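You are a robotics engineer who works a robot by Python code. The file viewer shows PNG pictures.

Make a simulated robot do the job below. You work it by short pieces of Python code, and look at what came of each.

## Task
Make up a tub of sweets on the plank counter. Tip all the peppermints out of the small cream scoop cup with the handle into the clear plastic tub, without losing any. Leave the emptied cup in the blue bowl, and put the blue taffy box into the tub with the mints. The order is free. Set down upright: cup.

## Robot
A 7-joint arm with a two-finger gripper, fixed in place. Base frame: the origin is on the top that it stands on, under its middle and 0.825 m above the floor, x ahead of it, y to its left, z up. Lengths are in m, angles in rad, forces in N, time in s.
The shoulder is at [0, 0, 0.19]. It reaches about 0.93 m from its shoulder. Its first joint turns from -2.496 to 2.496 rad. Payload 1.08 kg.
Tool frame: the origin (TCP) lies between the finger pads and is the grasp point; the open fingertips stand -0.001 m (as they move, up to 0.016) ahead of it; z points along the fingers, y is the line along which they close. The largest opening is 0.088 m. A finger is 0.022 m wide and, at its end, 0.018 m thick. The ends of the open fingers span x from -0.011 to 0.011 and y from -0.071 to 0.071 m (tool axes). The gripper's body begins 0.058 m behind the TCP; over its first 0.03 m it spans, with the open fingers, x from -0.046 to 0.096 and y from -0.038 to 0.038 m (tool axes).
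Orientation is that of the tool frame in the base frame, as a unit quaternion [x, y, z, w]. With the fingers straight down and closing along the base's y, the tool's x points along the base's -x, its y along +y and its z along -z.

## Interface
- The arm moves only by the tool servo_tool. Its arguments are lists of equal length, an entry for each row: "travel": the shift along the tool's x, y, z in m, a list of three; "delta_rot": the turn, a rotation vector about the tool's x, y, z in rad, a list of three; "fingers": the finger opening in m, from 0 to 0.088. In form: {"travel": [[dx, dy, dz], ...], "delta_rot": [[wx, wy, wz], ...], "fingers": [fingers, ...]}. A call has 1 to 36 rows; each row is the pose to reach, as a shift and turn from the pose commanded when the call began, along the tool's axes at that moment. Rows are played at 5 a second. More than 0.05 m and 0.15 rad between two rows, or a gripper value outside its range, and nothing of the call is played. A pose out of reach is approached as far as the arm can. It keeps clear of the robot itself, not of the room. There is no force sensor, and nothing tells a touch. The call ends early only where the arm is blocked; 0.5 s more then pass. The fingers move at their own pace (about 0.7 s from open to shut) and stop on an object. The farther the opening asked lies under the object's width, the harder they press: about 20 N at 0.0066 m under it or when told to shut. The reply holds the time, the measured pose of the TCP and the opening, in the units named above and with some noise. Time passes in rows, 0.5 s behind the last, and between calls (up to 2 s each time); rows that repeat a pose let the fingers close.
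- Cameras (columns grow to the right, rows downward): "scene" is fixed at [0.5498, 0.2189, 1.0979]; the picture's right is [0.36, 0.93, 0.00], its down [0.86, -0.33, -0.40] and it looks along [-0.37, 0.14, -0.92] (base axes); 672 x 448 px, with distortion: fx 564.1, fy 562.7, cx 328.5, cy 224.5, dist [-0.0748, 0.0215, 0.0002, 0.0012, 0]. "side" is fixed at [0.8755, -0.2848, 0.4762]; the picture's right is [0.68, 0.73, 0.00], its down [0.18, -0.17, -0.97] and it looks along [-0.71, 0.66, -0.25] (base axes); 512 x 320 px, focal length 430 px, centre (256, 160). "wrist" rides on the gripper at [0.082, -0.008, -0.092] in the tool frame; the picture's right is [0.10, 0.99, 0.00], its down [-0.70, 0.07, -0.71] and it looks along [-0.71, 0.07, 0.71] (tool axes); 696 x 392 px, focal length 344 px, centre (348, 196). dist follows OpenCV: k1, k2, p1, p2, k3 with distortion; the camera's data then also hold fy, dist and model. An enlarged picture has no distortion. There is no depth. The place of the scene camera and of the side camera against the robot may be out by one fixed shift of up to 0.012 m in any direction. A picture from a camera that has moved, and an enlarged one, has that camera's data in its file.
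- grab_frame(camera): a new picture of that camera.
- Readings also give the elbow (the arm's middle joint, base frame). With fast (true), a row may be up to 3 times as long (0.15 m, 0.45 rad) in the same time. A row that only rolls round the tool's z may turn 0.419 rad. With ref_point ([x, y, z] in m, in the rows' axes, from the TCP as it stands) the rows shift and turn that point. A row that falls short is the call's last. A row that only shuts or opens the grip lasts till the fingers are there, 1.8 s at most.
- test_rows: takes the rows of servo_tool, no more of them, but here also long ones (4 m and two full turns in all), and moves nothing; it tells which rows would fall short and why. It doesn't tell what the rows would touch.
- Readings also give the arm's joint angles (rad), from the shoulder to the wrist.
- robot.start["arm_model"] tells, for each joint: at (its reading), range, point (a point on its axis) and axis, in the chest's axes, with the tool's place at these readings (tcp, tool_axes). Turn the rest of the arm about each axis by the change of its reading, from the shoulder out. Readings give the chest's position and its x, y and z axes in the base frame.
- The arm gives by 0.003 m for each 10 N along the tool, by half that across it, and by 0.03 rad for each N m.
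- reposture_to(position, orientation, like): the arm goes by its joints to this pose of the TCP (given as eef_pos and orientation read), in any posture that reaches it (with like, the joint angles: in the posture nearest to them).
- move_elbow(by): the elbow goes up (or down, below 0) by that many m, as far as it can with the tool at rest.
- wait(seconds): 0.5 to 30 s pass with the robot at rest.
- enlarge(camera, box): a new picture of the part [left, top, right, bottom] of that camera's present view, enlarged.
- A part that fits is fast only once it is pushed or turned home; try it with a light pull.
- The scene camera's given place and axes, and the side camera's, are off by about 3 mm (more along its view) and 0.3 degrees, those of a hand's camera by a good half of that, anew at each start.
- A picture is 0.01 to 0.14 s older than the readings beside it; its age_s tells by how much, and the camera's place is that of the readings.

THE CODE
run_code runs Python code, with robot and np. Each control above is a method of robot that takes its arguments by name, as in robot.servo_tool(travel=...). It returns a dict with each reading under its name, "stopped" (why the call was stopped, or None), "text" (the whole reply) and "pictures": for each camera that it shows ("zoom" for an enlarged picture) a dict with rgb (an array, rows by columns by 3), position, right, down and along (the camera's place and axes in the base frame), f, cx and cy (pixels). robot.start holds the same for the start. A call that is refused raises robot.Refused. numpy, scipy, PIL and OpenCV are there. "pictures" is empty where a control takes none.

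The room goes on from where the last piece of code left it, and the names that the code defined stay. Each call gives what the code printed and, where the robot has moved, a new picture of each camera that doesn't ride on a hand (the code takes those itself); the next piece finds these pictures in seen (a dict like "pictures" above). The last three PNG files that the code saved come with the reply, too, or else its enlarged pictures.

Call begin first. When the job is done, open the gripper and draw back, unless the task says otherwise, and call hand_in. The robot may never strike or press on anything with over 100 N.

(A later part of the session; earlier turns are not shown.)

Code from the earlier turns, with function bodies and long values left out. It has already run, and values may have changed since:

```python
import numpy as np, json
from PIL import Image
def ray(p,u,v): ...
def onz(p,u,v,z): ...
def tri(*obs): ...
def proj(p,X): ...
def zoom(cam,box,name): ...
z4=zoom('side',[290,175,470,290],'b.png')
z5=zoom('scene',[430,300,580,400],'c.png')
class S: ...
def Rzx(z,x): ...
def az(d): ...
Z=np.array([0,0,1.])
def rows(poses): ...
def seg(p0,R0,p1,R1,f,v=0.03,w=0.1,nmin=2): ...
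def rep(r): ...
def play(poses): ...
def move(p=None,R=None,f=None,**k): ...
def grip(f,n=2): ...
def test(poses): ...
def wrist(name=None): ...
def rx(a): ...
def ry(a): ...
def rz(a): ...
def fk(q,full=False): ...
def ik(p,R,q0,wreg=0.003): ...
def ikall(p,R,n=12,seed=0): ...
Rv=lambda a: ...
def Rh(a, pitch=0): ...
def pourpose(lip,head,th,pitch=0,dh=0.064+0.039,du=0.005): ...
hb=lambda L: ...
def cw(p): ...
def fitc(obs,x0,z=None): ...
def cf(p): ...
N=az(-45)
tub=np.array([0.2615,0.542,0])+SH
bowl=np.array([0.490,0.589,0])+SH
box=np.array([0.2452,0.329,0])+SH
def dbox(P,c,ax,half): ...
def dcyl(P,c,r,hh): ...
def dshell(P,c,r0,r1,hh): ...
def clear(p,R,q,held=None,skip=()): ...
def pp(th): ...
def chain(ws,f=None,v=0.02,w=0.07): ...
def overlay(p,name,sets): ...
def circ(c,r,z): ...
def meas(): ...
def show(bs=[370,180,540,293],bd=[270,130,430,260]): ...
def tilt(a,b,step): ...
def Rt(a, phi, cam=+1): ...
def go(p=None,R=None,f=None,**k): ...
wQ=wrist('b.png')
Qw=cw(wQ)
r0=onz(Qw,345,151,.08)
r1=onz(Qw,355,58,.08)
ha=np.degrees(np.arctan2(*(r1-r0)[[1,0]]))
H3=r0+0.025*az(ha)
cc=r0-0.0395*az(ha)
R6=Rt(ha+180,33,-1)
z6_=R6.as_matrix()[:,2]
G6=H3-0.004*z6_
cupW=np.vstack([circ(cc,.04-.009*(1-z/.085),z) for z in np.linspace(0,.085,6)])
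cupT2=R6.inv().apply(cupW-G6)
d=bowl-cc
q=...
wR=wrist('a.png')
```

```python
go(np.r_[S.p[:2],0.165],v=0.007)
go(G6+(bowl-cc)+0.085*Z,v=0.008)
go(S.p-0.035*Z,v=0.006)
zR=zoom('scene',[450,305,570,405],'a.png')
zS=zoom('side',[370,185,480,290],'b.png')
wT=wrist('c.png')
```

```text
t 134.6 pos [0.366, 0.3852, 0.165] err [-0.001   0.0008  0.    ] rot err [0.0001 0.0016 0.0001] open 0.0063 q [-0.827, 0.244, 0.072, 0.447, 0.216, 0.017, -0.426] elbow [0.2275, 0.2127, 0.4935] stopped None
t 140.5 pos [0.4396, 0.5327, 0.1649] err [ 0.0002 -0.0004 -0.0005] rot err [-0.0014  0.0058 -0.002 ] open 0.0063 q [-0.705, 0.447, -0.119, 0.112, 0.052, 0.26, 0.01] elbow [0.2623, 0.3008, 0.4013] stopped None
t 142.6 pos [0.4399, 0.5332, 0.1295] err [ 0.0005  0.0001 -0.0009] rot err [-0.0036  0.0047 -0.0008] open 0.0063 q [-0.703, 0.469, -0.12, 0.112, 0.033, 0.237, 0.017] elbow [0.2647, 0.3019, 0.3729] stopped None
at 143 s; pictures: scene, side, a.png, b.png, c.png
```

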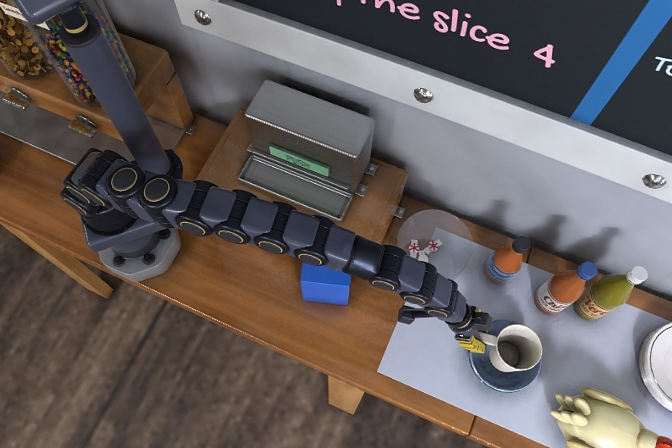

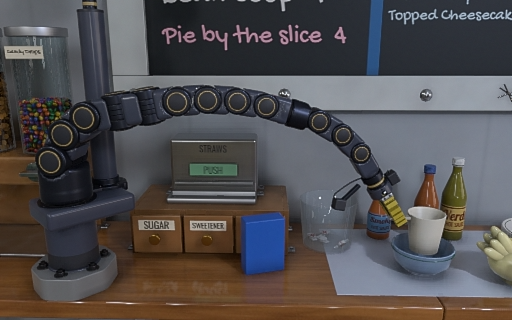

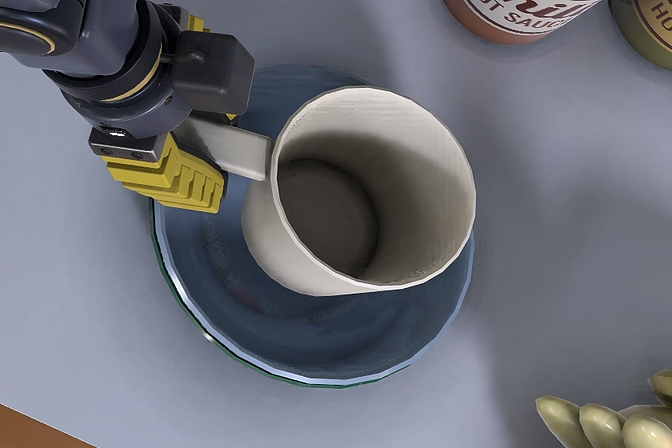

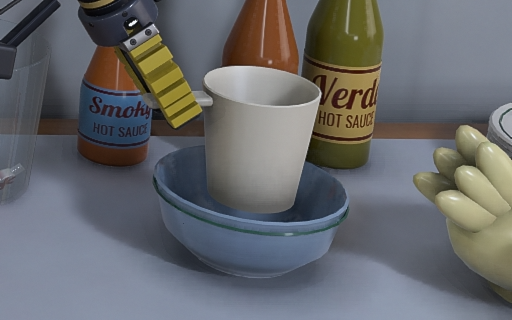

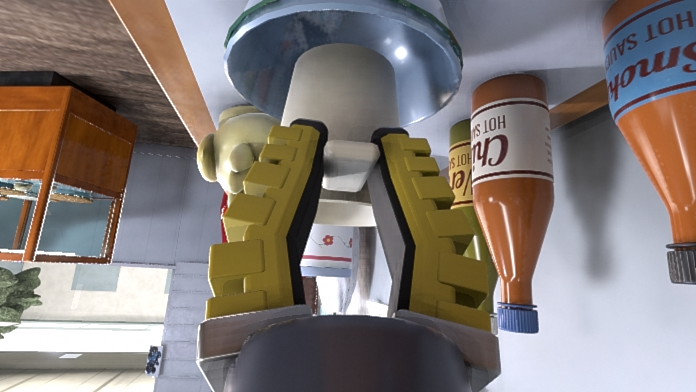

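```python
R_,S_=cf(zR),cf(zS)
print('cup rim',fitc([(R_,[(271,170),(360,86),(476,195),(385,288),(300,108),(440,118),(300,245),(450,258)]),(S_,[(203,80),(260,66),(321,94),(265,107)])],[.48,.586,.04,.134]))
print('cup bot',fitc([(R_,[(242,215),(255,255),(285,285),(320,295)]),(S_,[(207,192),(225,207),(255,213),(285,210),(295,202)])],[.48,.586,.031,.05]))
print('bowl rim',fitc([(R_,[(155,210),(175,285),(230,350),(330,384),(420,350),(468,280),(290,65),(350,75)]),(S_,[(154,170),(190,148),(320,165),(348,198),(260,225),(190,205),(320,220)])],[.48,.586,.067,.06]))
print('bowl rim first',fitc([(cf(z5),[(176,230),(330,90),(494,265),(345,405),(230,118),(440,135),(215,335),(450,370)]),(cf(z4),[(288,185),(370,160),(466,210),(380,232)])],[.48,.586,.067,.06]))
for zz in [.003,.006,.009,.012]: print(zz,fitc([(cf(z5),[(226,260),(300,187),(372,262),(300,340)])],[.48,.586,.03,.008],z=zz))
```

```text
cup rim (array([0.4801, 0.5885, 0.0397, 0.1324]), np.float64(1.62))
cup bot (array([0.4781, 0.5887, 0.03  , 0.0475]), np.float64(1.65))
bowl rim (array([0.4792, 0.585 , 0.0663, 0.0593]), np.float64(1.6))
bowl rim first (array([0.4798, 0.5859, 0.0664, 0.0592]), np.float64(1.97))
0.003 (array([0.4807, 0.5879, 0.0329, 0.008 ]), np.float64(0.62))
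0.006 (array([0.4808, 0.5869, 0.0328, 0.008 ]), np.float64(0.62))
0.009 (array([0.481 , 0.5859, 0.0327, 0.008 ]), np.float64(0.62))
0.012 (array([0.4812, 0.5849, 0.0327, 0.008 ]), np.float64(0.62))
at 143 s; pictures: none, as the robot has not moved
```

```python
go(S.p+np.array([0.0005,-0.003,-0.02]),v=0.005)
go(np.r_[S.p[:2],0.096],v=0.004)
def edge():
    p=robot.enlarge(camera='side',box=[385,195,465,245])['pictures']['zoom'];return p
ims=[]
def step(zz):
    go(np.r_[S.p[:2],zz],v=0.002,nmin=2)
    w=robot.enlarge(camera='wrist',box=[270,20,430,240])['pictures']['zoom']
    return w
ref=robot.enlarge(camera='wrist',box=[270,20,430,240])['pictures']['zoom']
ws_=[ref]
for zz in [0.093,0.091,0.089]:
    ws_.append(step(zz))
Image.fromarray(np.vstack([np.hstack([w['rgb'] for w in ws_[:2]]),np.hstack([w['rgb'] for w in ws_[2:]])])).save('a.png')
zS=zoom('side',[370,185,480,290],'b.png')
```

```text
t 144.0 pos [0.4399, 0.5301, 0.11] err [-0.      0.     -0.0004] rot err [ 0.002   0.0032 -0.002 ] open 0.0063 q [-0.698, 0.478, -0.12, 0.119, 0.028, 0.22, 0.017] elbow [0.2674, 0.3004, 0.3623] stopped None
t 145.5 pos [0.4388, 0.5309, 0.0962] err [-0.0011  0.0008  0.0002] rot err [0.0004 0.0039 0.0026] open 0.0063 q [-0.7, 0.49, -0.12, 0.113, 0.016, 0.215, 0.021] elbow [0.2688, 0.3017, 0.35] stopped None
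t 146.5 pos [0.4384, 0.5288, 0.0927] err [-0.0015 -0.0013 -0.0003] rot err [-0.0005  0.0041 -0.0022] open 0.0063 q [-0.702, 0.492, -0.119, 0.113, 0.012, 0.213, 0.023] elbow [0.2669, 0.3043, 0.3487] stopped None
t 147.3 pos [0.4391, 0.5294, 0.0892] err [-0.0008 -0.0007 -0.0018] rot err [-0.0005  0.0041 -0.0022] open 0.0063 q [-0.702, 0.494, -0.119, 0.112, 0.01, 0.211, 0.023] elbow [0.2679, 0.3034, 0.3453] stopped None
t 147.9 pos [0.4391, 0.5299, 0.0883] err [-0.0008 -0.0002 -0.0007] rot err [-0.0005  0.0041 -0.0022] open 0.0063 q [-0.702, 0.496, -0.119, 0.112, 0.01, 0.211, 0.023] elbow [0.2692, 0.3024, 0.3451] stopped None
at 148 s; pictures: scene, side, a.png, b.png
```

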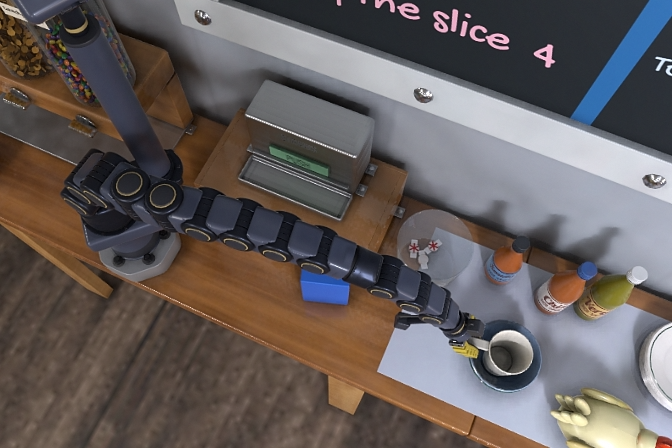

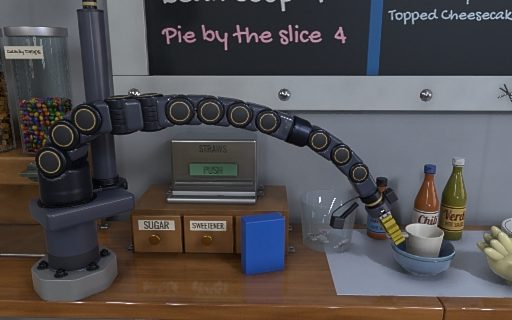

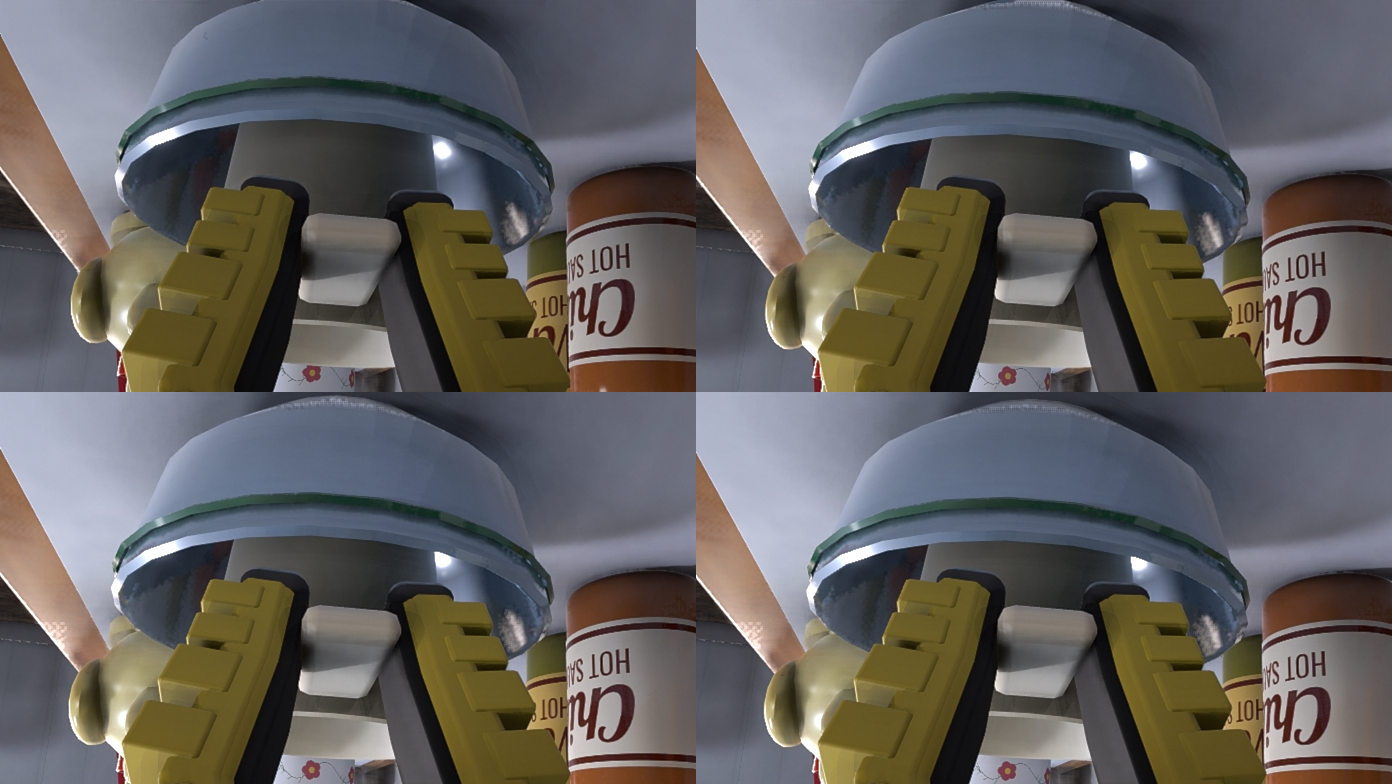

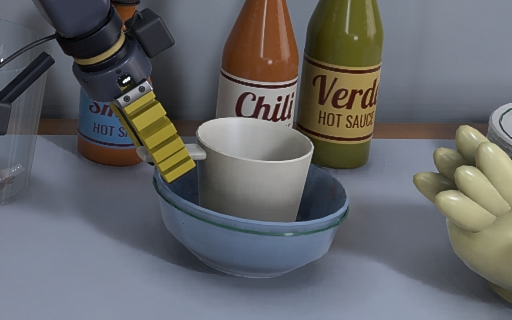

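```python
def rimrow(w):
    g=w['rgb'].astype(float).mean(2)[285:385,320:345].mean(1);d=np.abs(np.diff(g));i=np.argsort(-d)[:6];return sorted((i+285).tolist())
print(rimrow(ws_[0]),rimrow(ws_[-1]))
w2=[ws_[-1]]
for zz in [0.0872,0.0855]:
    w2.append(step(zz));print(zz,rimrow(w2[-1]))
Image.fromarray(np.hstack([w['rgb'][:,200:500] for w in w2])).resize((1350,588)).save('a.png')
```

```text
[303, 304, 320, 321, 325, 366] [303, 304, 320, 321, 325, 366]
t 148.6 pos [0.4397, 0.5304, 0.0872] err [-0.0002  0.0003  0.    ] rot err [-0.0008  0.0033  0.0003] open 0.0063 q [-0.703, 0.499, -0.119, 0.108, 0.005, 0.213, 0.024] elbow [0.2673, 0.3064, 0.3409] stopped None
0.0872 [303, 304, 320, 321, 325, 366]
t 149.2 pos [0.4386, 0.5297, 0.0845] err [-0.0013 -0.0004 -0.001 ] rot err [-0.0005  0.0041 -0.0022] open 0.0063 q [-0.702, 0.497, -0.119, 0.112, 0.007, 0.209, 0.024] elbow [0.2687, 0.3032, 0.3417] stopped None
0.0855 [303, 304, 320, 321, 325, 366]
at 149 s; pictures: scene, side, a.png
```

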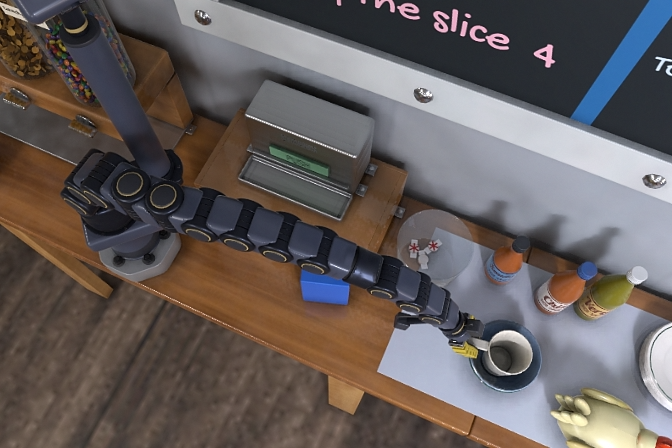

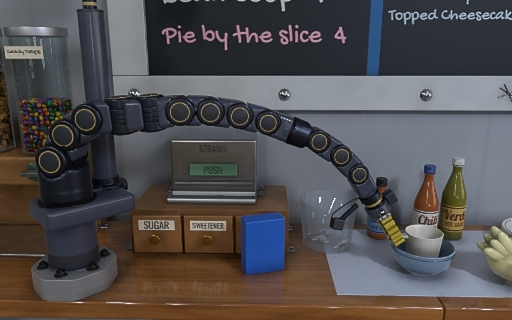

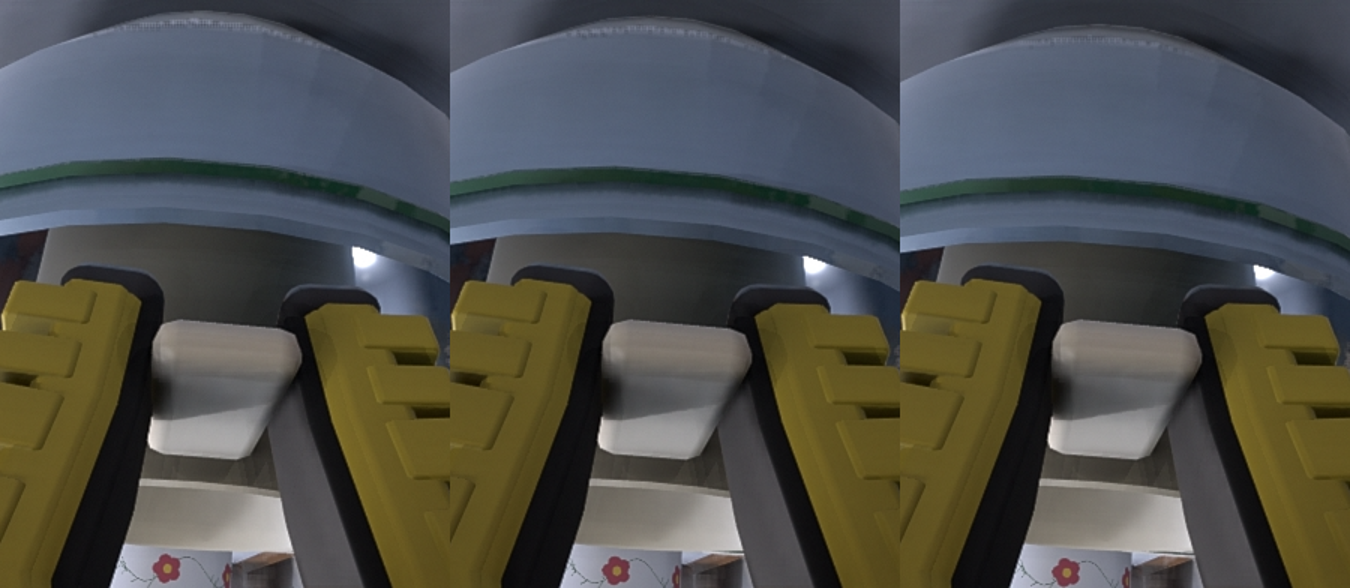

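```python
w2.append(step(0.0835));print(rimrow(w2[-1]))
Image.fromarray(np.hstack([w['rgb'][:,200:500] for w in w2[-2:]])).resize((900,588)).save('a.png')
```

```text
t 149.7 pos [0.4388, 0.5299, 0.0842] err [-0.0011 -0.0002  0.0007] rot err [0.0018 0.0025 0.0006] open 0.0063 q [-0.702, 0.497, -0.119, 0.112, 0.007, 0.208, 0.024] elbow [0.2687, 0.3032, 0.3417] stopped None
[303, 304, 320, 321, 325, 366]
at 150 s; pictures: scene, side, a.png
```

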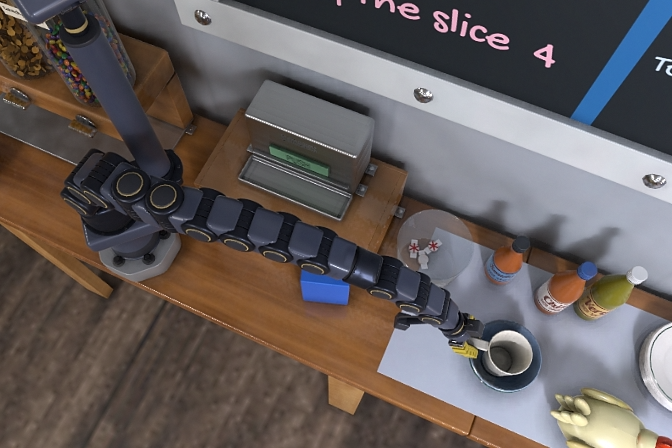

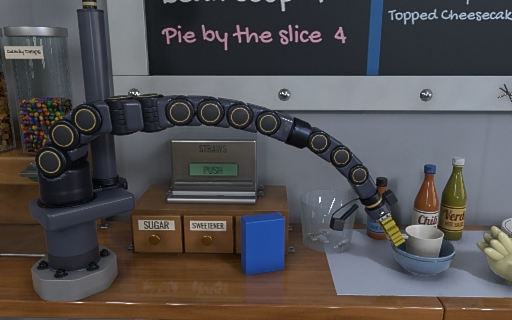

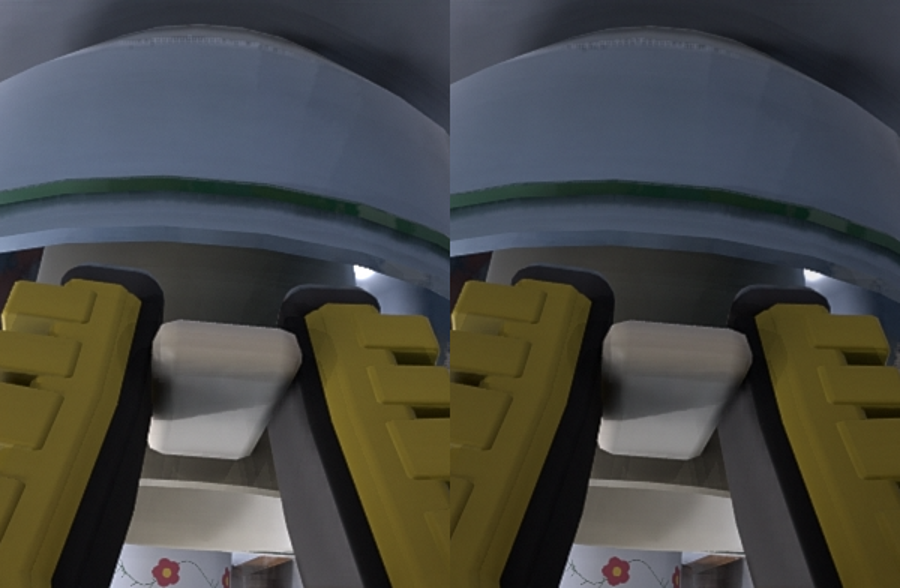

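```python
play([(S.p,S.R,f) for f in [0.006,0.010,0.014,0.018,0.022,0.028,0.034,0.034]])
w3=robot.enlarge(camera='wrist',box=[270,20,430,240])['pictures']['zoom'];Image.fromarray(w3['rgb']).save('a.png')
go(S.p-0.05*z6_+0.01*Z,v=0.006)
zT=zoom('scene',[450,305,570,405],'b.png')
zU=zoom('side',[370,185,480,290],'c.png')
```

```text
t 151.7 pos [0.44, 0.5307, 0.0828] err [ 0.0001  0.0006 -0.0007] rot err [0.0001 0.0016 0.0001] open 0.036 q [-0.703, 0.501, -0.119, 0.11, 0.003, 0.208, 0.026] elbow [0.2699, 0.3024, 0.3382] stopped None
t 155.0 pos [0.4207, 0.509, 0.1348] err [-0.0026  0.0005 -0.0006] rot err [0.0001 0.0016 0.0001] open 0.036 q [-0.672, 0.412, -0.15, 0.199, 0.122, 0.175, -0.019] elbow [0.2546, 0.2904, 0.4068] stopped None
at 155 s; pictures: scene, side, a.png, b.png, c.png
```

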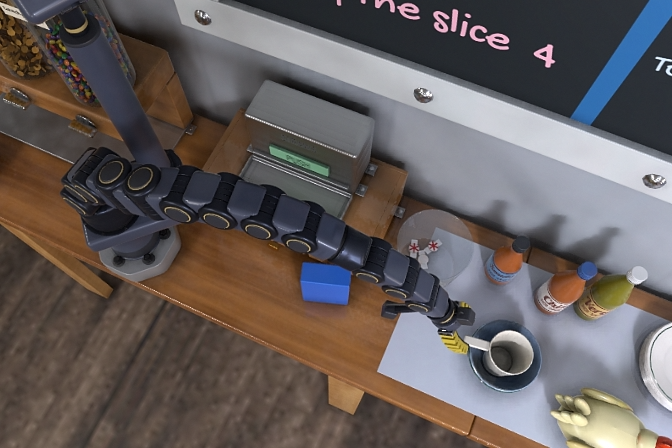

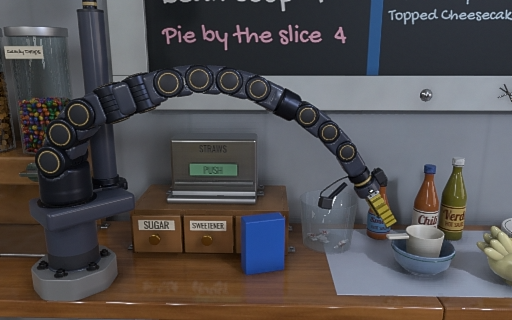

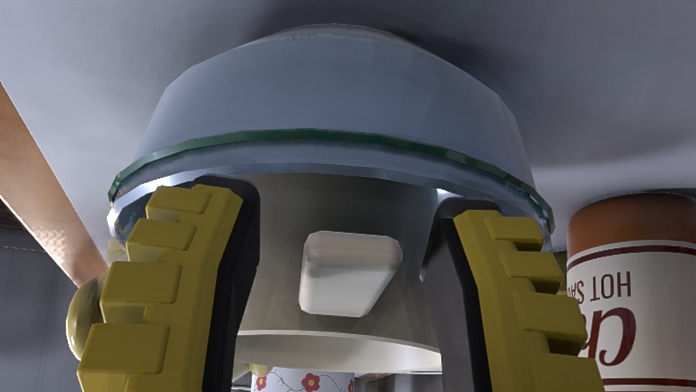

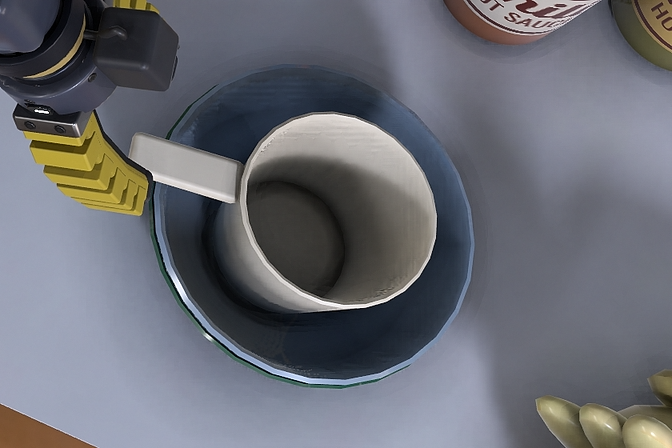

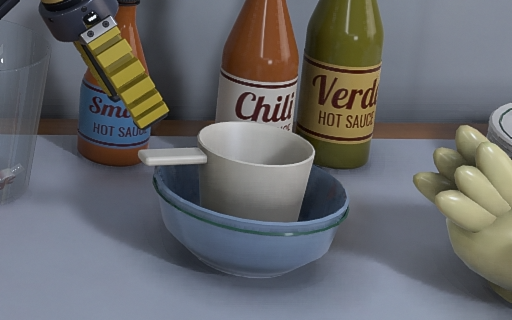

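```python
go([0.38,0.42,0.24],Rt(55,20,-1),0.055,v=0.012,w=0.05)
zV=zoom('scene',[385,205,485,295],'a.png')
zW=zoom('side',[295,215,365,260],'b.png')
```

```text
t 158.8 pos [0.3786, 0.4193, 0.2391] err [-0.0014 -0.0007 -0.0009] rot err [ 0.0018  0.0056 -0.0026] open 0.0569 q [-0.677, 0.271, -0.112, 0.279, 0.25, 0.288, -0.22] elbow [0.2185, 0.2414, 0.5248] stopped None
at 159 s; pictures: scene, side, a.png, b.png
```

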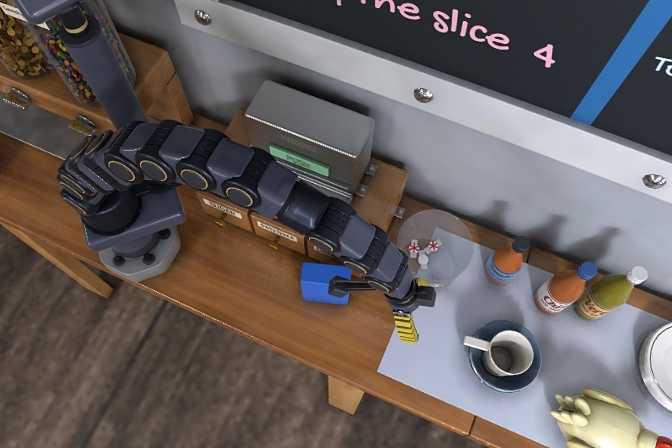

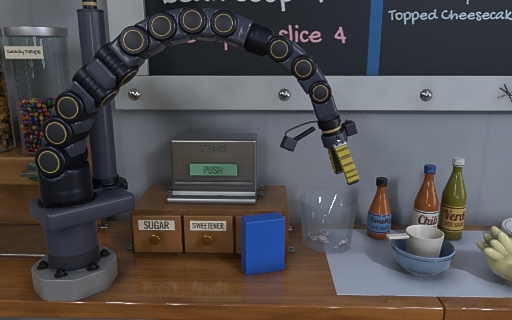

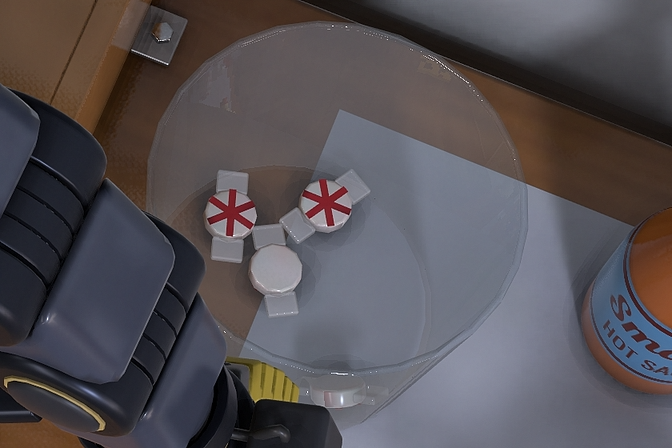

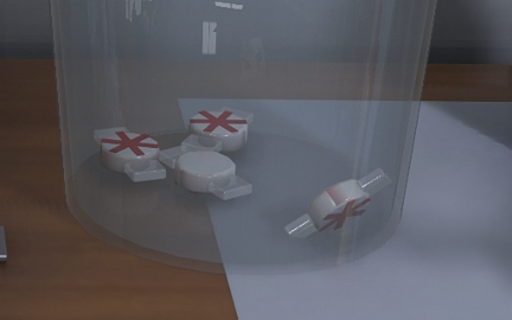

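```python
V_,W_=cf(zV),cf(zW)
for a,b in [((231,213),(129,143)),((326,205),(218,121)),((275,269),(205,163)),((336,393),(339,206))]:
    print(tri((V_,*a),(W_,*b)))
print('tub rim',fitc([(V_,[(148,180),(330,21),(526,200),(340,373),(210,62),(470,80),(470,325),(225,335)])],[.25,.54,.07,0],z=.1195))
print('tub floor inner',fitc([(V_,[(290,166),(429,300),(215,182),(400,222),(410,365)]),(W_,[(70,185),(230,248),(395,205),(130,235),(330,240)])],[.25,.54,.057,0],z=.004))
pts=[]
def poly(L,z):
    X=np.array([onz(V_,u,v,z)[:2] for u,v in L]);o=[]
    for i in range(len(X)):
        for t in np.linspace(0,1,6): o.append(X[i]*(1-t)+X[(i+1)%len(X)]*t)
    return o
for (u,v) in [(231,213),(326,205),(275,269)]:
    c=onz(V_,u,v,.013);pts+=list(circ(c,.0118,0)[:,:2])
for L in [[(218,169),(249,172),(247,195),(217,192)],[(212,238),(243,240),(241,263),(211,260)],[(253,227),(283,223),(285,245),(255,249)],[(265,295),(296,291),(298,314),(268,318)],[(279,219),(297,207),(316,231),(297,244)],[(335,180),(353,169),(371,192),(355,204)]]:
    pts+=poly(L,.010)
c4=tri((V_,336,393),(W_,339,206))[0];
e1=tri((V_,298,399),(W_,289,232));e2=tri((V_,374,385),(W_,388,176));print(e1,e2)
d4=(e2[0]-e1[0])[:2];d4/=np.linalg.norm(d4);n4=np.array([-d4[1],d4[0]])
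pts+=[c4[:2]+d4*a+n4*b for a in np.linspace(-.012,.012,5) for b in(-.006,.006)]+[c4[:2]+d4*a+n4*b for a in(-.021,.021) for b in(-.003,.003)]
pts=np.array(pts);P3=np.c_[pts,np.zeros(len(pts))]
best=[]
for a in range(0,180,3):
    bb=(-1,)
    for dx in np.arange(-.022,.0221,.001):
        for dy in np.arange(-.022,.0221,.001):
            c=tub+[dx,dy,0];cor=np.array([c+az(a)*i*.044+az(a+90)*j*.0175 for i in(1,-1) for j in(1,-1)])
            mw=0.0575-np.linalg.norm((cor-tub)[:,:2],axis=1).max()
            if mw<-0.002: continue
            mm=dbox(P3,c,a,np.array([.0445,.018,1])).min()
            if min(mw,mm)>bb[0]: bb=(round(min(mw,mm),4),a,round(dx,3),round(dy,3),round(mw,4),round(mm,4))
    best.append(bb)
for b in sorted(best,reverse=True)[:10]:print(b)
im=Image.new('RGB',(600,600),'white');from PIL import ImageDraw;dr=ImageDraw.Draw(im)
T=lambda p:(300+(p[0]-tub[0])*4000,300-(p[1]-tub[1])*4000)
for p in pts: x,y=T(p);dr.ellipse([x-2,y-2,x+2,y+2],fill='red')
dr.ellipse([70,70,530,530],outline='black')
_,a,dx,dy,_,_=max(best);c=tub+[dx,dy,0];dr.polygon([T(c+az(a)*i*.0445+az(a+90)*j*.018) for i,j in[(1,1),(1,-1),(-1,-1),(-1,1)]],outline='blue');im.save('a.png')
```

```text
(array([0.2122, 0.5275, 0.0126]), [0.0026, 0.0026])
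(array([0.2231, 0.5657, 0.0133]), [0.0027, 0.0027])
(array([0.2413, 0.5345, 0.0123]), [0.0023, 0.0023])
(array([0.2996, 0.5344, 0.0157]), [0.0022, 0.0022])
tub rim (array([0.2528, 0.5386, 0.071 , 0.    ]), np.float64(0.68))
tub floor inner (array([0.2493, 0.5405, 0.0564, 0.    ]), np.float64(2.08))
(array([0.2927, 0.5197, 0.008 ]), [0.0047, 0.0047]) (array([0.3061, 0.5488, 0.0249]), [0.0003, 0.0003])
(np.float64(-0.0081), 96, np.float64(0.022), np.float64(0.002), np.float64(-0.0019), np.float64(-0.0081))
(np.float64(-0.0083), 93, np.float64(0.022), np.float64(0.001), np.float64(-0.0018), np.float64(-0.0083))
(np.float64(-0.0084), 102, np.float64(0.021), np.float64(0.004), np.float64(-0.0016), np.float64(-0.0084))
(np.float64(-0.0084), 90, np.float64(0.022), np.float64(0.0), np.float64(-0.0016), np.float64(-0.0084))
(np.float64(-0.0084), 84, np.float64(0.022), np.float64(-0.002), np.float64(-0.0019), np.float64(-0.0084))
(np.float64(-0.0085), 87, np.float64(0.022), np.float64(-0.001), np.float64(-0.0018), np.float64(-0.0085))
(np.float64(-0.0086), 99, np.float64(0.021), np.float64(0.004), np.float64(-0.0017), np.float64(-0.0086))
(np.float64(-0.0089), 111, np.float64(0.018), np.float64(0.009), np.float64(-0.0018), np.float64(-0.0089))
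(np.float64(-0.0089), 78, np.float64(0.021), np.float64(-0.005), np.float64(-0.0017), np.float64(-0.0089))
(np.float64(-0.009), 126, np.float64(0.013), np.float64(0.013), np.float64(-0.0014), np.float64(-0.009))
at 159 s; pictures: a.png
```

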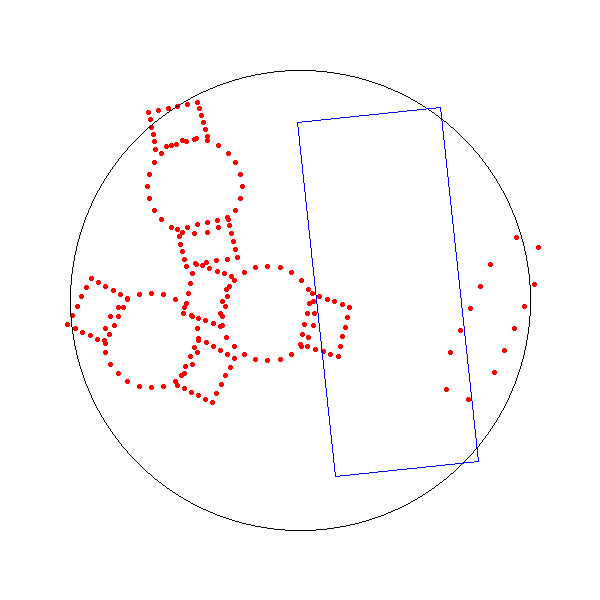

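```python
from scipy.spatial import ConvexHull
tubc=np.array([0.2512,0.5395,0])
discs=[onz(V_,u,v,.0127) for u,v in [(231,213),(326,205),(275,269)]];print(discs)
DP=np.vstack([circ(c,r,0) for c in discs for r in(.0105,.008,.005,.002)])
m4=P3[-14:]
res=[]
for a in range(0,180,5):
    bb=(-1,)
    for dx in np.arange(-.022,.005,.001):
        for dy in np.arange(-.015,.0151,.001):
            c=tubc+[dx,dy,0];cor=np.array([c+az(a)*i*.044+az(a+90)*j*.0175 for i in(1,-1) for j in(1,-1)])
            mw=0.059-np.linalg.norm((cor-tubc)[:,:2],axis=1).max()
            if mw<0.003: continue
            if dbox(m4,c,a,np.array([.0445,.018,1])).min()<.004: continue
            ins=DP[dbox(DP,c,a,np.array([.043,.0165,1]))<0][:,:2]
            if len(ins)<5: continue
            E=ConvexHull(ins).equations;m=-(E[:,:2]@c[:2]+E[:,2]).max()
            if m>bb[0]: bb=(round(float(m),4),a,round(float(dx),3),round(float(dy),3),round(float(mw),4))
    res.append(bb)
for b in res: print(b)
```

```text
[array([0.2143, 0.529 , 0.0127]), array([0.2251, 0.5675, 0.0127]), array([0.2434, 0.5357, 0.0127])]
(-1,)
(-1,)
(-1,)
(0.002, 15, -0.007, 0.007, 0.0035)
(0.0047, 20, -0.008, 0.002, 0.0036)
(0.0086, 25, -0.008, -0.002, 0.0035)
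(0.0103, 30, -0.008, -0.004, 0.0031)
(0.0096, 35, -0.008, -0.003, 0.0032)
(0.0096, 40, -0.008, -0.003, 0.0031)
(0.0096, 45, -0.008, -0.003, 0.0031)
(0.0096, 50, -0.008, -0.003, 0.0032)
(0.0096, 55, -0.008, -0.003, 0.0033)
(0.0105, 60, -0.013, 0.005, 0.0032)
(0.0116, 65, -0.013, 0.003, 0.0031)
(0.0125, 70, -0.014, 0.003, 0.0032)
(0.0134, 75, -0.016, 0.004, 0.0032)
(0.0143, 80, -0.015, 0.001, 0.003)
(0.0149, 85, -0.016, 0.001, 0.0034)
(0.0154, 90, -0.016, 0.0, 0.0037)
(0.0148, 95, -0.015, 0.0, 0.0033)
(0.014, 100, -0.014, 0.0, 0.003)
(0.013, 105, -0.013, -0.001, 0.0036)
(0.0116, 110, -0.012, -0.001, 0.0036)
(0.0106, 115, -0.012, -0.002, 0.0034)
(0.0106, 120, -0.011, -0.002, 0.0036)
(0.011, 125, -0.011, -0.002, 0.003)
(0.0111, 130, -0.01, -0.002, 0.0034)
(0.0095, 135, -0.009, 0.0, 0.0033)
(0.0019, 140, -0.011, -0.013, 0.003)
(-1,)
(-1,)
(0.0063, 155, -0.008, 0.003, 0.0034)
(0.0062, 160, -0.008, 0.003, 0.0036)
(0.0057, 165, -0.008, 0.003, 0.0034)
(-1,)
(-1,)
at 159 s; pictures: none, as the robot has not moved
```

```python
phi=22
Rb=Rt(63.5,phi,-1);zb=Rb.as_matrix()[:,2];Gb=box+0.103*Z
Rq=Rt(85,phi,-1);tgt=tubc+np.array([-0.014,0.001,0]);Gq=tgt+(0.103+0.0127)*Z
boxT=Rb.inv().apply(np.array([box+az(63.5)*i*.0445+az(153.5)*j*.018+k*Z for i in np.linspace(-1,1,5) for j in(1,-1) for k in np.linspace(0,.122,7)])-Gb)
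q=np.array(S.r['joint angles'])
for p_,R_,hd in [(Gb+0.06*Z,Rb,None),(Gb,Rb,None),(Gb+.145*Z,Rb,boxT),(Gq+.132*Z,Rq,boxT),(Gq,Rq,boxT)]:
    q,e=ik(p_,R_,q);print(p_,np.round(q,2),round(e,4),clear(p_,R_,q,hd,skip=['table','box']))
go(Gb+0.11*Z,Rb,0.052,v=0.012,w=0.05)
go(Gb+0.06*Z,Rb,0.052,v=0.008)
wU=wrist()
bc=np.array([box+az(63.5)*i*.0445+az(153.5)*j*.018+k*Z for i in(1,-1) for j in(1,-1) for k in(0,.122)])
overlay(cw(wU),'a.png',[(bc,(255,0,0))]);print(proj(cw(wU),bc))
```

```text
[0.2352 0.326  0.163 ] [-0.91  0.16  0.05  0.57  0.13  0.01 -0.38] 0.0 [(0.046, 'drawers', 'fing'), (0.075, 'tray', 'fing'), (0.125, 'disp', 'fing')]
[0.2352 0.326  0.103 ] [-0.92  0.22  0.07  0.57  0.04 -0.06 -0.34] 0.0 [(0.023, 'drawers', 'fing'), (0.067, 'tray', 'fing'), (0.125, 'disp', 'fing')]
[0.2352 0.326  0.248 ] [-0.91  0.08  0.03  0.54  0.08  0.12 -0.29] 0.0 [(0.038, 'drawers', 'held'), (0.082, 'tray', 'held'), (0.098, 'tub', 'held')]
[0.2372 0.5405 0.2477] [-1.1   0.3   0.    0.23  0.17  0.32 -0.46] 0.0 [(0.029, 'tub', 'held'), (0.06, 'drawers', 'held'), (0.068, 'wall', 'held')]
[0.2372 0.5405 0.1157] [-1.11  0.37  0.01  0.27  0.24  0.2  -0.56] 0.0 [(0.006, 'tub', 'held'), (0.038, 'drawers', 'cam'), (0.068, 'wall', 'held')]
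t 163.2 pos [0.2348, 0.3255, 0.2135] err [-0.0004 -0.0005  0.0005] rot err [-0.0024 -0.0003 -0.0043] open 0.0533 q [-0.908, 0.11, 0.007, 0.553, 0.262, 0.079, -0.449] elbow [0.1398, 0.175, 0.564] stopped None
t 165.2 pos [0.2343, 0.3246, 0.1639] err [-0.0009 -0.0014  0.0009] rot err [-0.0034  0.0014 -0.0041] open 0.0533 q [-0.916, 0.154, 0.045, 0.569, 0.234, 0.012, -0.475] elbow [0.1629, 0.192, 0.5303] stopped None
[[ 377.5143   -9.8294]
 [ 376.767   146.7597]
 [ 323.9794  -15.8899]
 [ 309.0738  141.2872]
 [ 412.4451 -201.3409]
 [ 427.5      -9.1591]
 [ 329.8084 -214.0571]
 [ 305.4577  -23.102 ]]
at 165 s; pictures: scene, side, a.png
```

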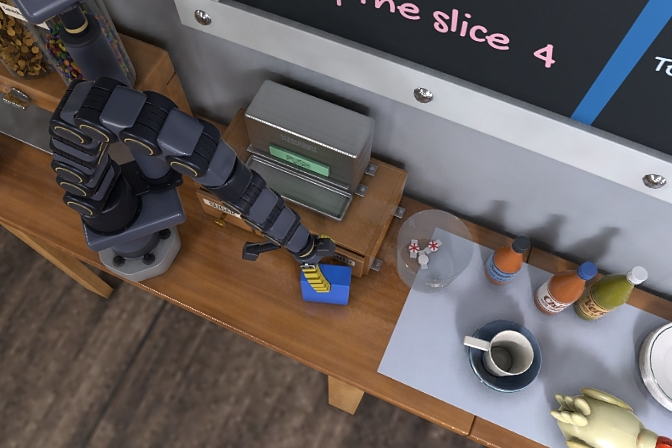

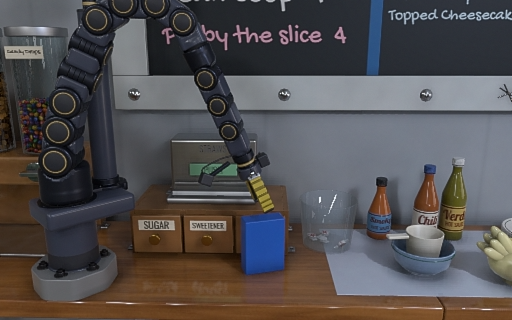

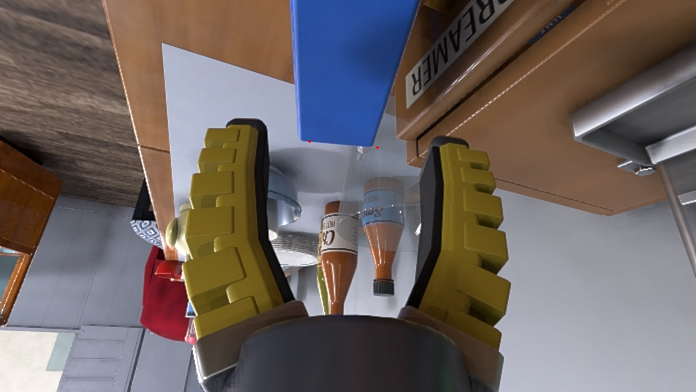

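```python
Uw=cw(wU)
a1,a2,b1,b2=[onz(Uw,u,v,.122) for u,v in[(299,141),(373,147),(291,0),(420,0)]]
print(a1,a2,b1,b2,'width',np.linalg.norm(a1-a2))
far=(a1+a2)/2;dirv=(a1-b1)/np.linalg.norm(a1-b1)+(a2-b2)/np.linalg.norm(a2-b2);baz=np.degrees(np.arctan2(dirv[1],dirv[0]));print('az',baz)
boxc=far-0.0445*az(baz);boxc[2]=0;print(boxc,box)
for uv in[(398,137),(555,0)]:
    X=onz(Uw,*uv,.10);print('drawer front top',X,X@N)
X=onz(Uw,420,160,.1146);print('case top',X,X@N, 'box n',boxc@N)
```

```text
[0.2761 0.3559 0.122 ] [0.2409 0.3735 0.122 ] [0.2391 0.2832 0.122 ] [0.2019 0.2964 0.122 ] width 0.03934649659282925
az 63.0642456159566
[0.2384 0.325  0.    ] [0.2352 0.326  0.    ]
drawer front top [0.2336 0.4014 0.1   ] -0.11862212638433053
drawer front top [0.1575 0.3299 0.1   ] -0.12189458949676492
case top [0.2219 0.4082 0.1146] -0.1317255128789634 box n -0.061257719933056475
at 165 s; pictures: none, as the robot has not moved
```

```python
box=np.array([0.238,0.325,0]);Rb=Rt(63.2,phi,-1);Gb=box+0.104*Z
go(Gb+0.035*Z,Rb,0.052,v=0.005)
wrist('a.png')
go(Gb,Rb,0.052,v=0.004)
wV=wrist('b.png')
zoom('side',[215,180,315,285],'c.png');
```

```text
t 166.9 pos [0.2358, 0.3239, 0.1389] err [-0.0022 -0.0011 -0.0001] rot err [-0.0034  0.0014  0.0011] open 0.0533 q [-0.913, 0.18, 0.066, 0.571, 0.209, -0.019, -0.492] elbow [0.1749, 0.197, 0.5098] stopped None
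t 169.7 pos [0.2364, 0.324, 0.1043] err [-0.0016 -0.001   0.0003] rot err [-0.0024 -0.0003  0.0009] open 0.0533 q [-0.92, 0.216, 0.094, 0.572, 0.18, -0.058, -0.51] elbow [0.1924, 0.2087, 0.4779] stopped None
at 170 s; pictures: scene, side, a.png, b.png, c.png
```

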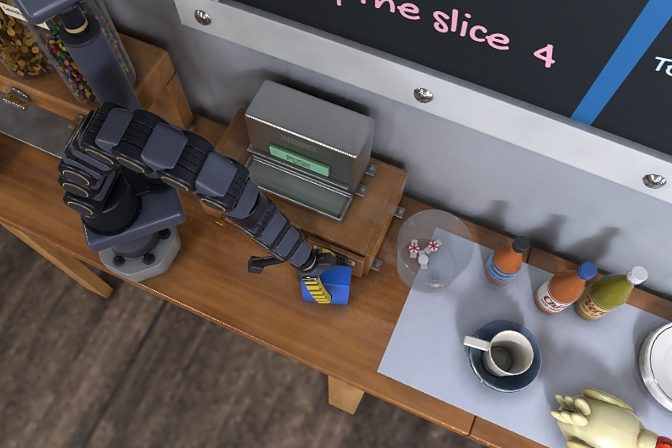

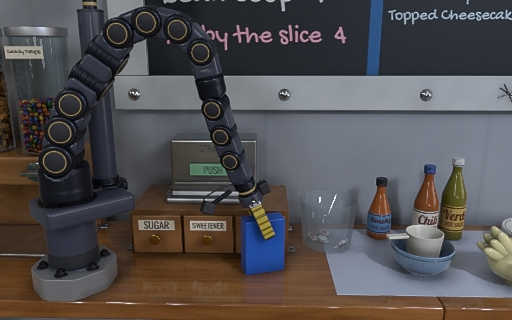

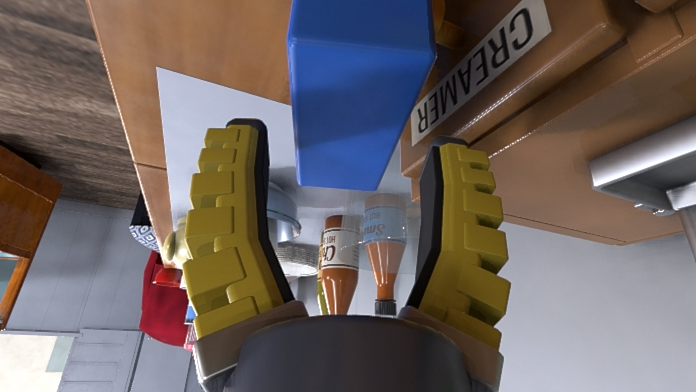

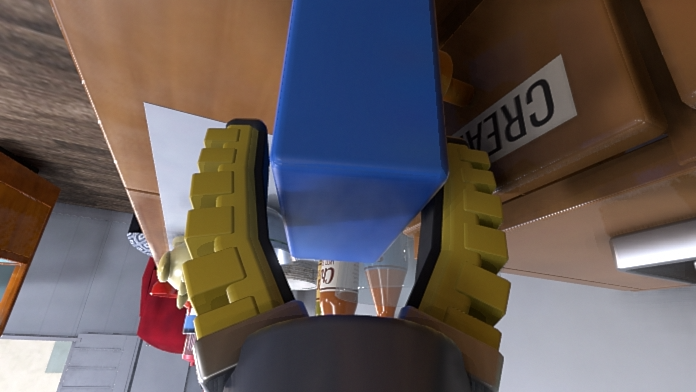

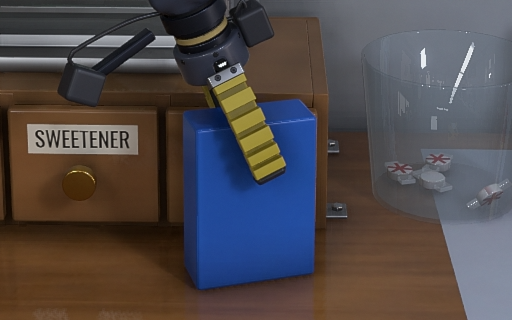

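```python
go(S.p+0.0015*az(63),v=0.005)
play([(S.p,S.R,f) for f in [0.046,0.041,0.036,0.03,0.024,0.024,0.024]])
gz=np.array(S.r['eef_pos']);print('grip',gz)
wW=wrist('a.png')
go(S.p+0.02*Z,v=0.004)
wX=wrist('b.png')
zoom('side',[215,180,315,285],'c.png');
```

```text
t 170.3 pos [0.237, 0.3263, 0.1033] err [-0.0017 -0.     -0.0007] rot err [-0.0024 -0.0003  0.0009] open 0.0533 q [-0.92, 0.216, 0.094, 0.571, 0.18, -0.056, -0.508] elbow [0.1914, 0.2073, 0.4788] stopped None
t 172.7 pos [0.237, 0.3263, 0.1033] err [-0.0017 -0.     -0.0007] rot err [-0.0024 -0.0003  0.0009] open 0.0377 q [-0.92, 0.216, 0.094, 0.571, 0.18, -0.056, -0.51] elbow [0.1907, 0.2066, 0.4803] stopped None
grip [0.237  0.3263 0.1033]
t 174.4 pos [0.2385, 0.3254, 0.1248] err [-0.0002 -0.0009  0.0008] rot err [-0.0024 -0.0003  0.0009] open 0.0377 q [-0.915, 0.195, 0.077, 0.569, 0.194, -0.033, -0.494] elbow [0.1854, 0.205, 0.4965] stopped None
at 174 s; pictures: scene, side, a.png, b.png, c.png
```

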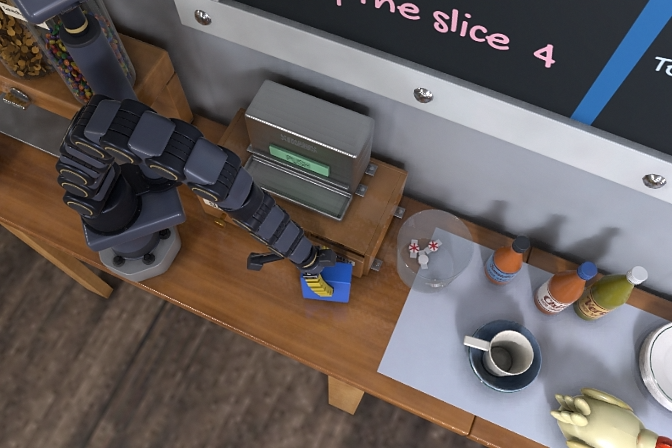

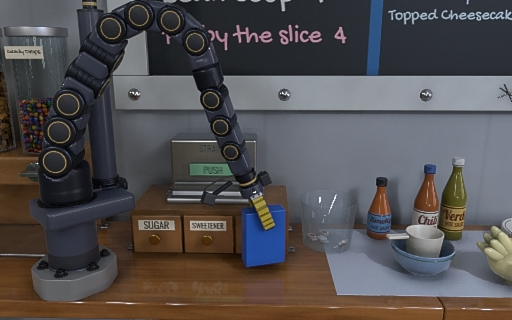

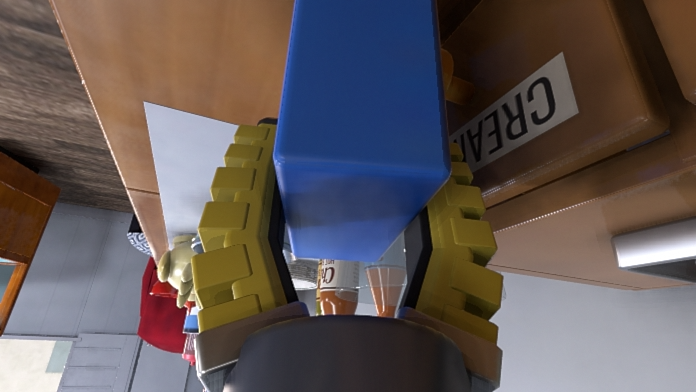

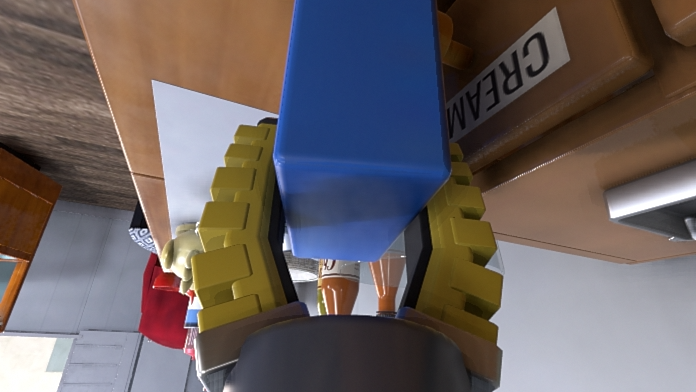

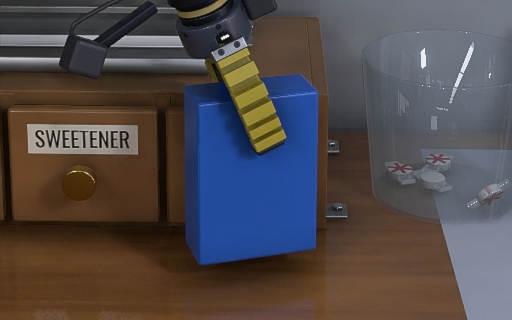

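```python
go([0.247,0.33,0.255],v=0.012)
tgt=tubc+np.array([-0.012,0.001,0])
go(tgt+0.255*Z,Rq,v=0.011,w=0.03)
go(tgt+0.232*Z,Rq,v=0.006)
print(clear(*meas(),np.array(S.r['joint angles']),boxT,skip=['box']))
zX=zoom('scene',[375,185,495,295],'a.png')
zY=zoom('side',[275,125,385,260],'b.png')
wY=wrist('c.png')
```

```text
t 177.8 pos [0.2464, 0.331, 0.2545] err [-0.0006  0.001  -0.0005] rot err [-0.0024 -0.0003  0.0009] open 0.0377 q [-0.88, 0.091, -0.009, 0.52, 0.236, 0.143, -0.412] elbow [0.1284, 0.1611, 0.5857] stopped None
t 183.5 pos [0.2371, 0.5421, 0.2551] err [-0.0021  0.0016  0.0001] rot err [-0.0038 -0.0047  0.0013] open 0.0377 q [-1.035, 0.298, -0.051, 0.229, 0.232, 0.328, -0.456] elbow [0.153, 0.303, 0.5162] stopped None
t 184.9 pos [0.2383, 0.5414, 0.2307] err [-0.0009  0.0009 -0.0013] rot err [-0.0054 -0.003   0.0002] open 0.0377 q [-1.037, 0.305, -0.049, 0.241, 0.239, 0.304, -0.475] elbow [0.1564, 0.3082, 0.5033] stopped None
[(0.017, 'tub', 'held'), (0.055, 'drawers', 'held'), (0.068, 'wall', 'held')]
at 185 s; pictures: scene, side, a.png, b.png, c.png
```

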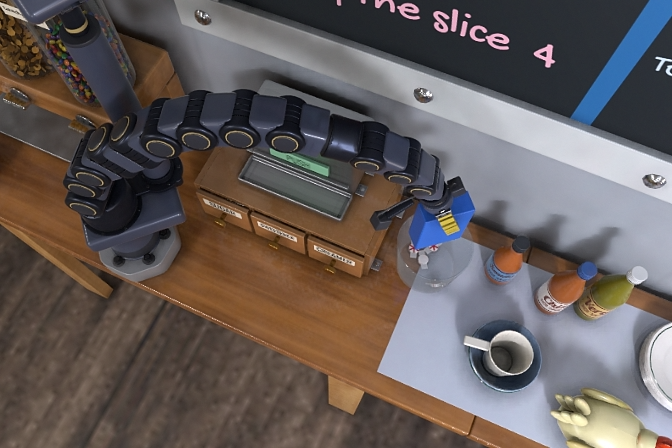

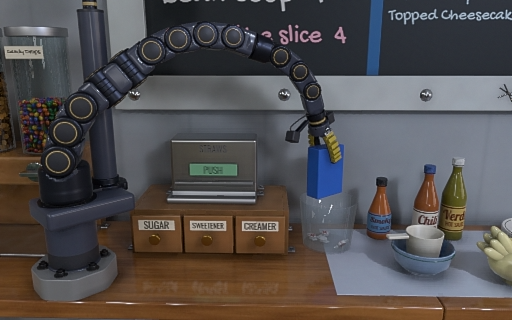

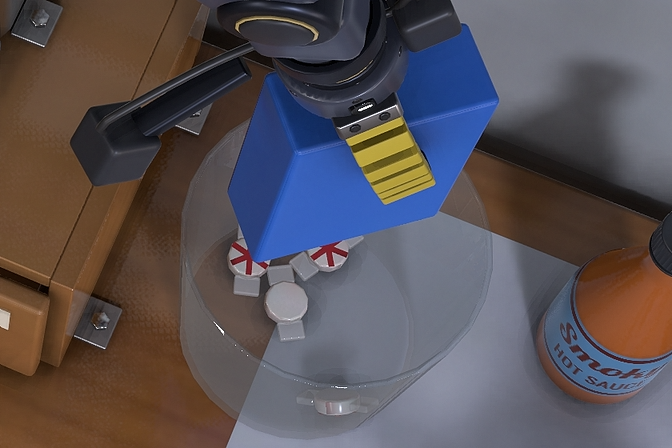

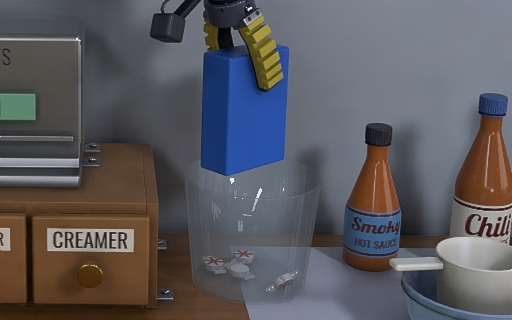

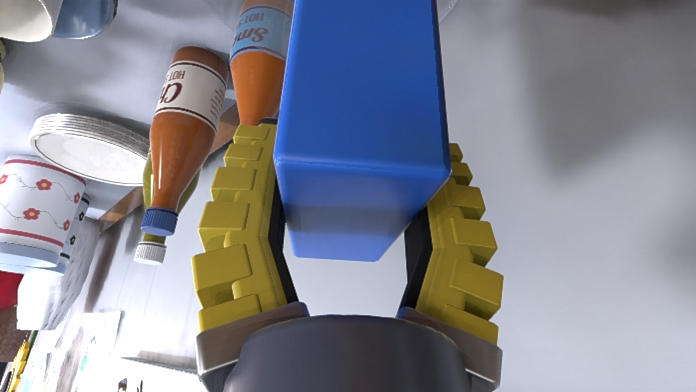

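```python
X_,Y_=cf(zX),cf(zY)
A=tri((X_,255,262),(Y_,227,175));B=tri((X_,436,215),(Y_,284,158));C=tri((X_,228,190),(Y_,201,167))
At=tri((X_,296,151),(Y_,227,57));Bt=tri((X_,499,101),(Y_,289,46))
print(A,B,C,At,Bt,sep='\n')
cen=(B[0]+C[0])/2;print('centre',cen,'len',np.linalg.norm(B[0]-A[0]),'th',np.linalg.norm(C[0]-A[0]),'az',np.degrees(np.arctan2(*(B[0]-A[0])[[1,0]])))
print('mint tops',[tri((V_,*a),(W_,*b))[0] for a,b in [((231,213),(129,143)),((326,205),(218,121)),((275,269),(205,163))]])
```

```text
(array([0.2513, 0.4948, 0.1301]), [0.0021, 0.0021])
(array([0.2596, 0.5814, 0.1306]), [0.0026, 0.0026])
(array([0.214 , 0.4983, 0.1285]), [0.0022, 0.0022])
(array([0.2486, 0.4938, 0.2528]), [0.0036, 0.0036])
(array([0.2586, 0.5814, 0.2528]), [0.0026, 0.0026])
centre [0.2368 0.5398 0.1295] len 0.08699837612062192 th 0.03752565866671247 az 84.55598843744755
mint tops [array([0.2122, 0.5275, 0.0126]), array([0.2231, 0.5657, 0.0133]), array([0.2413, 0.5345, 0.0123])]
at 185 s; pictures: none, as the robot has not moved
```

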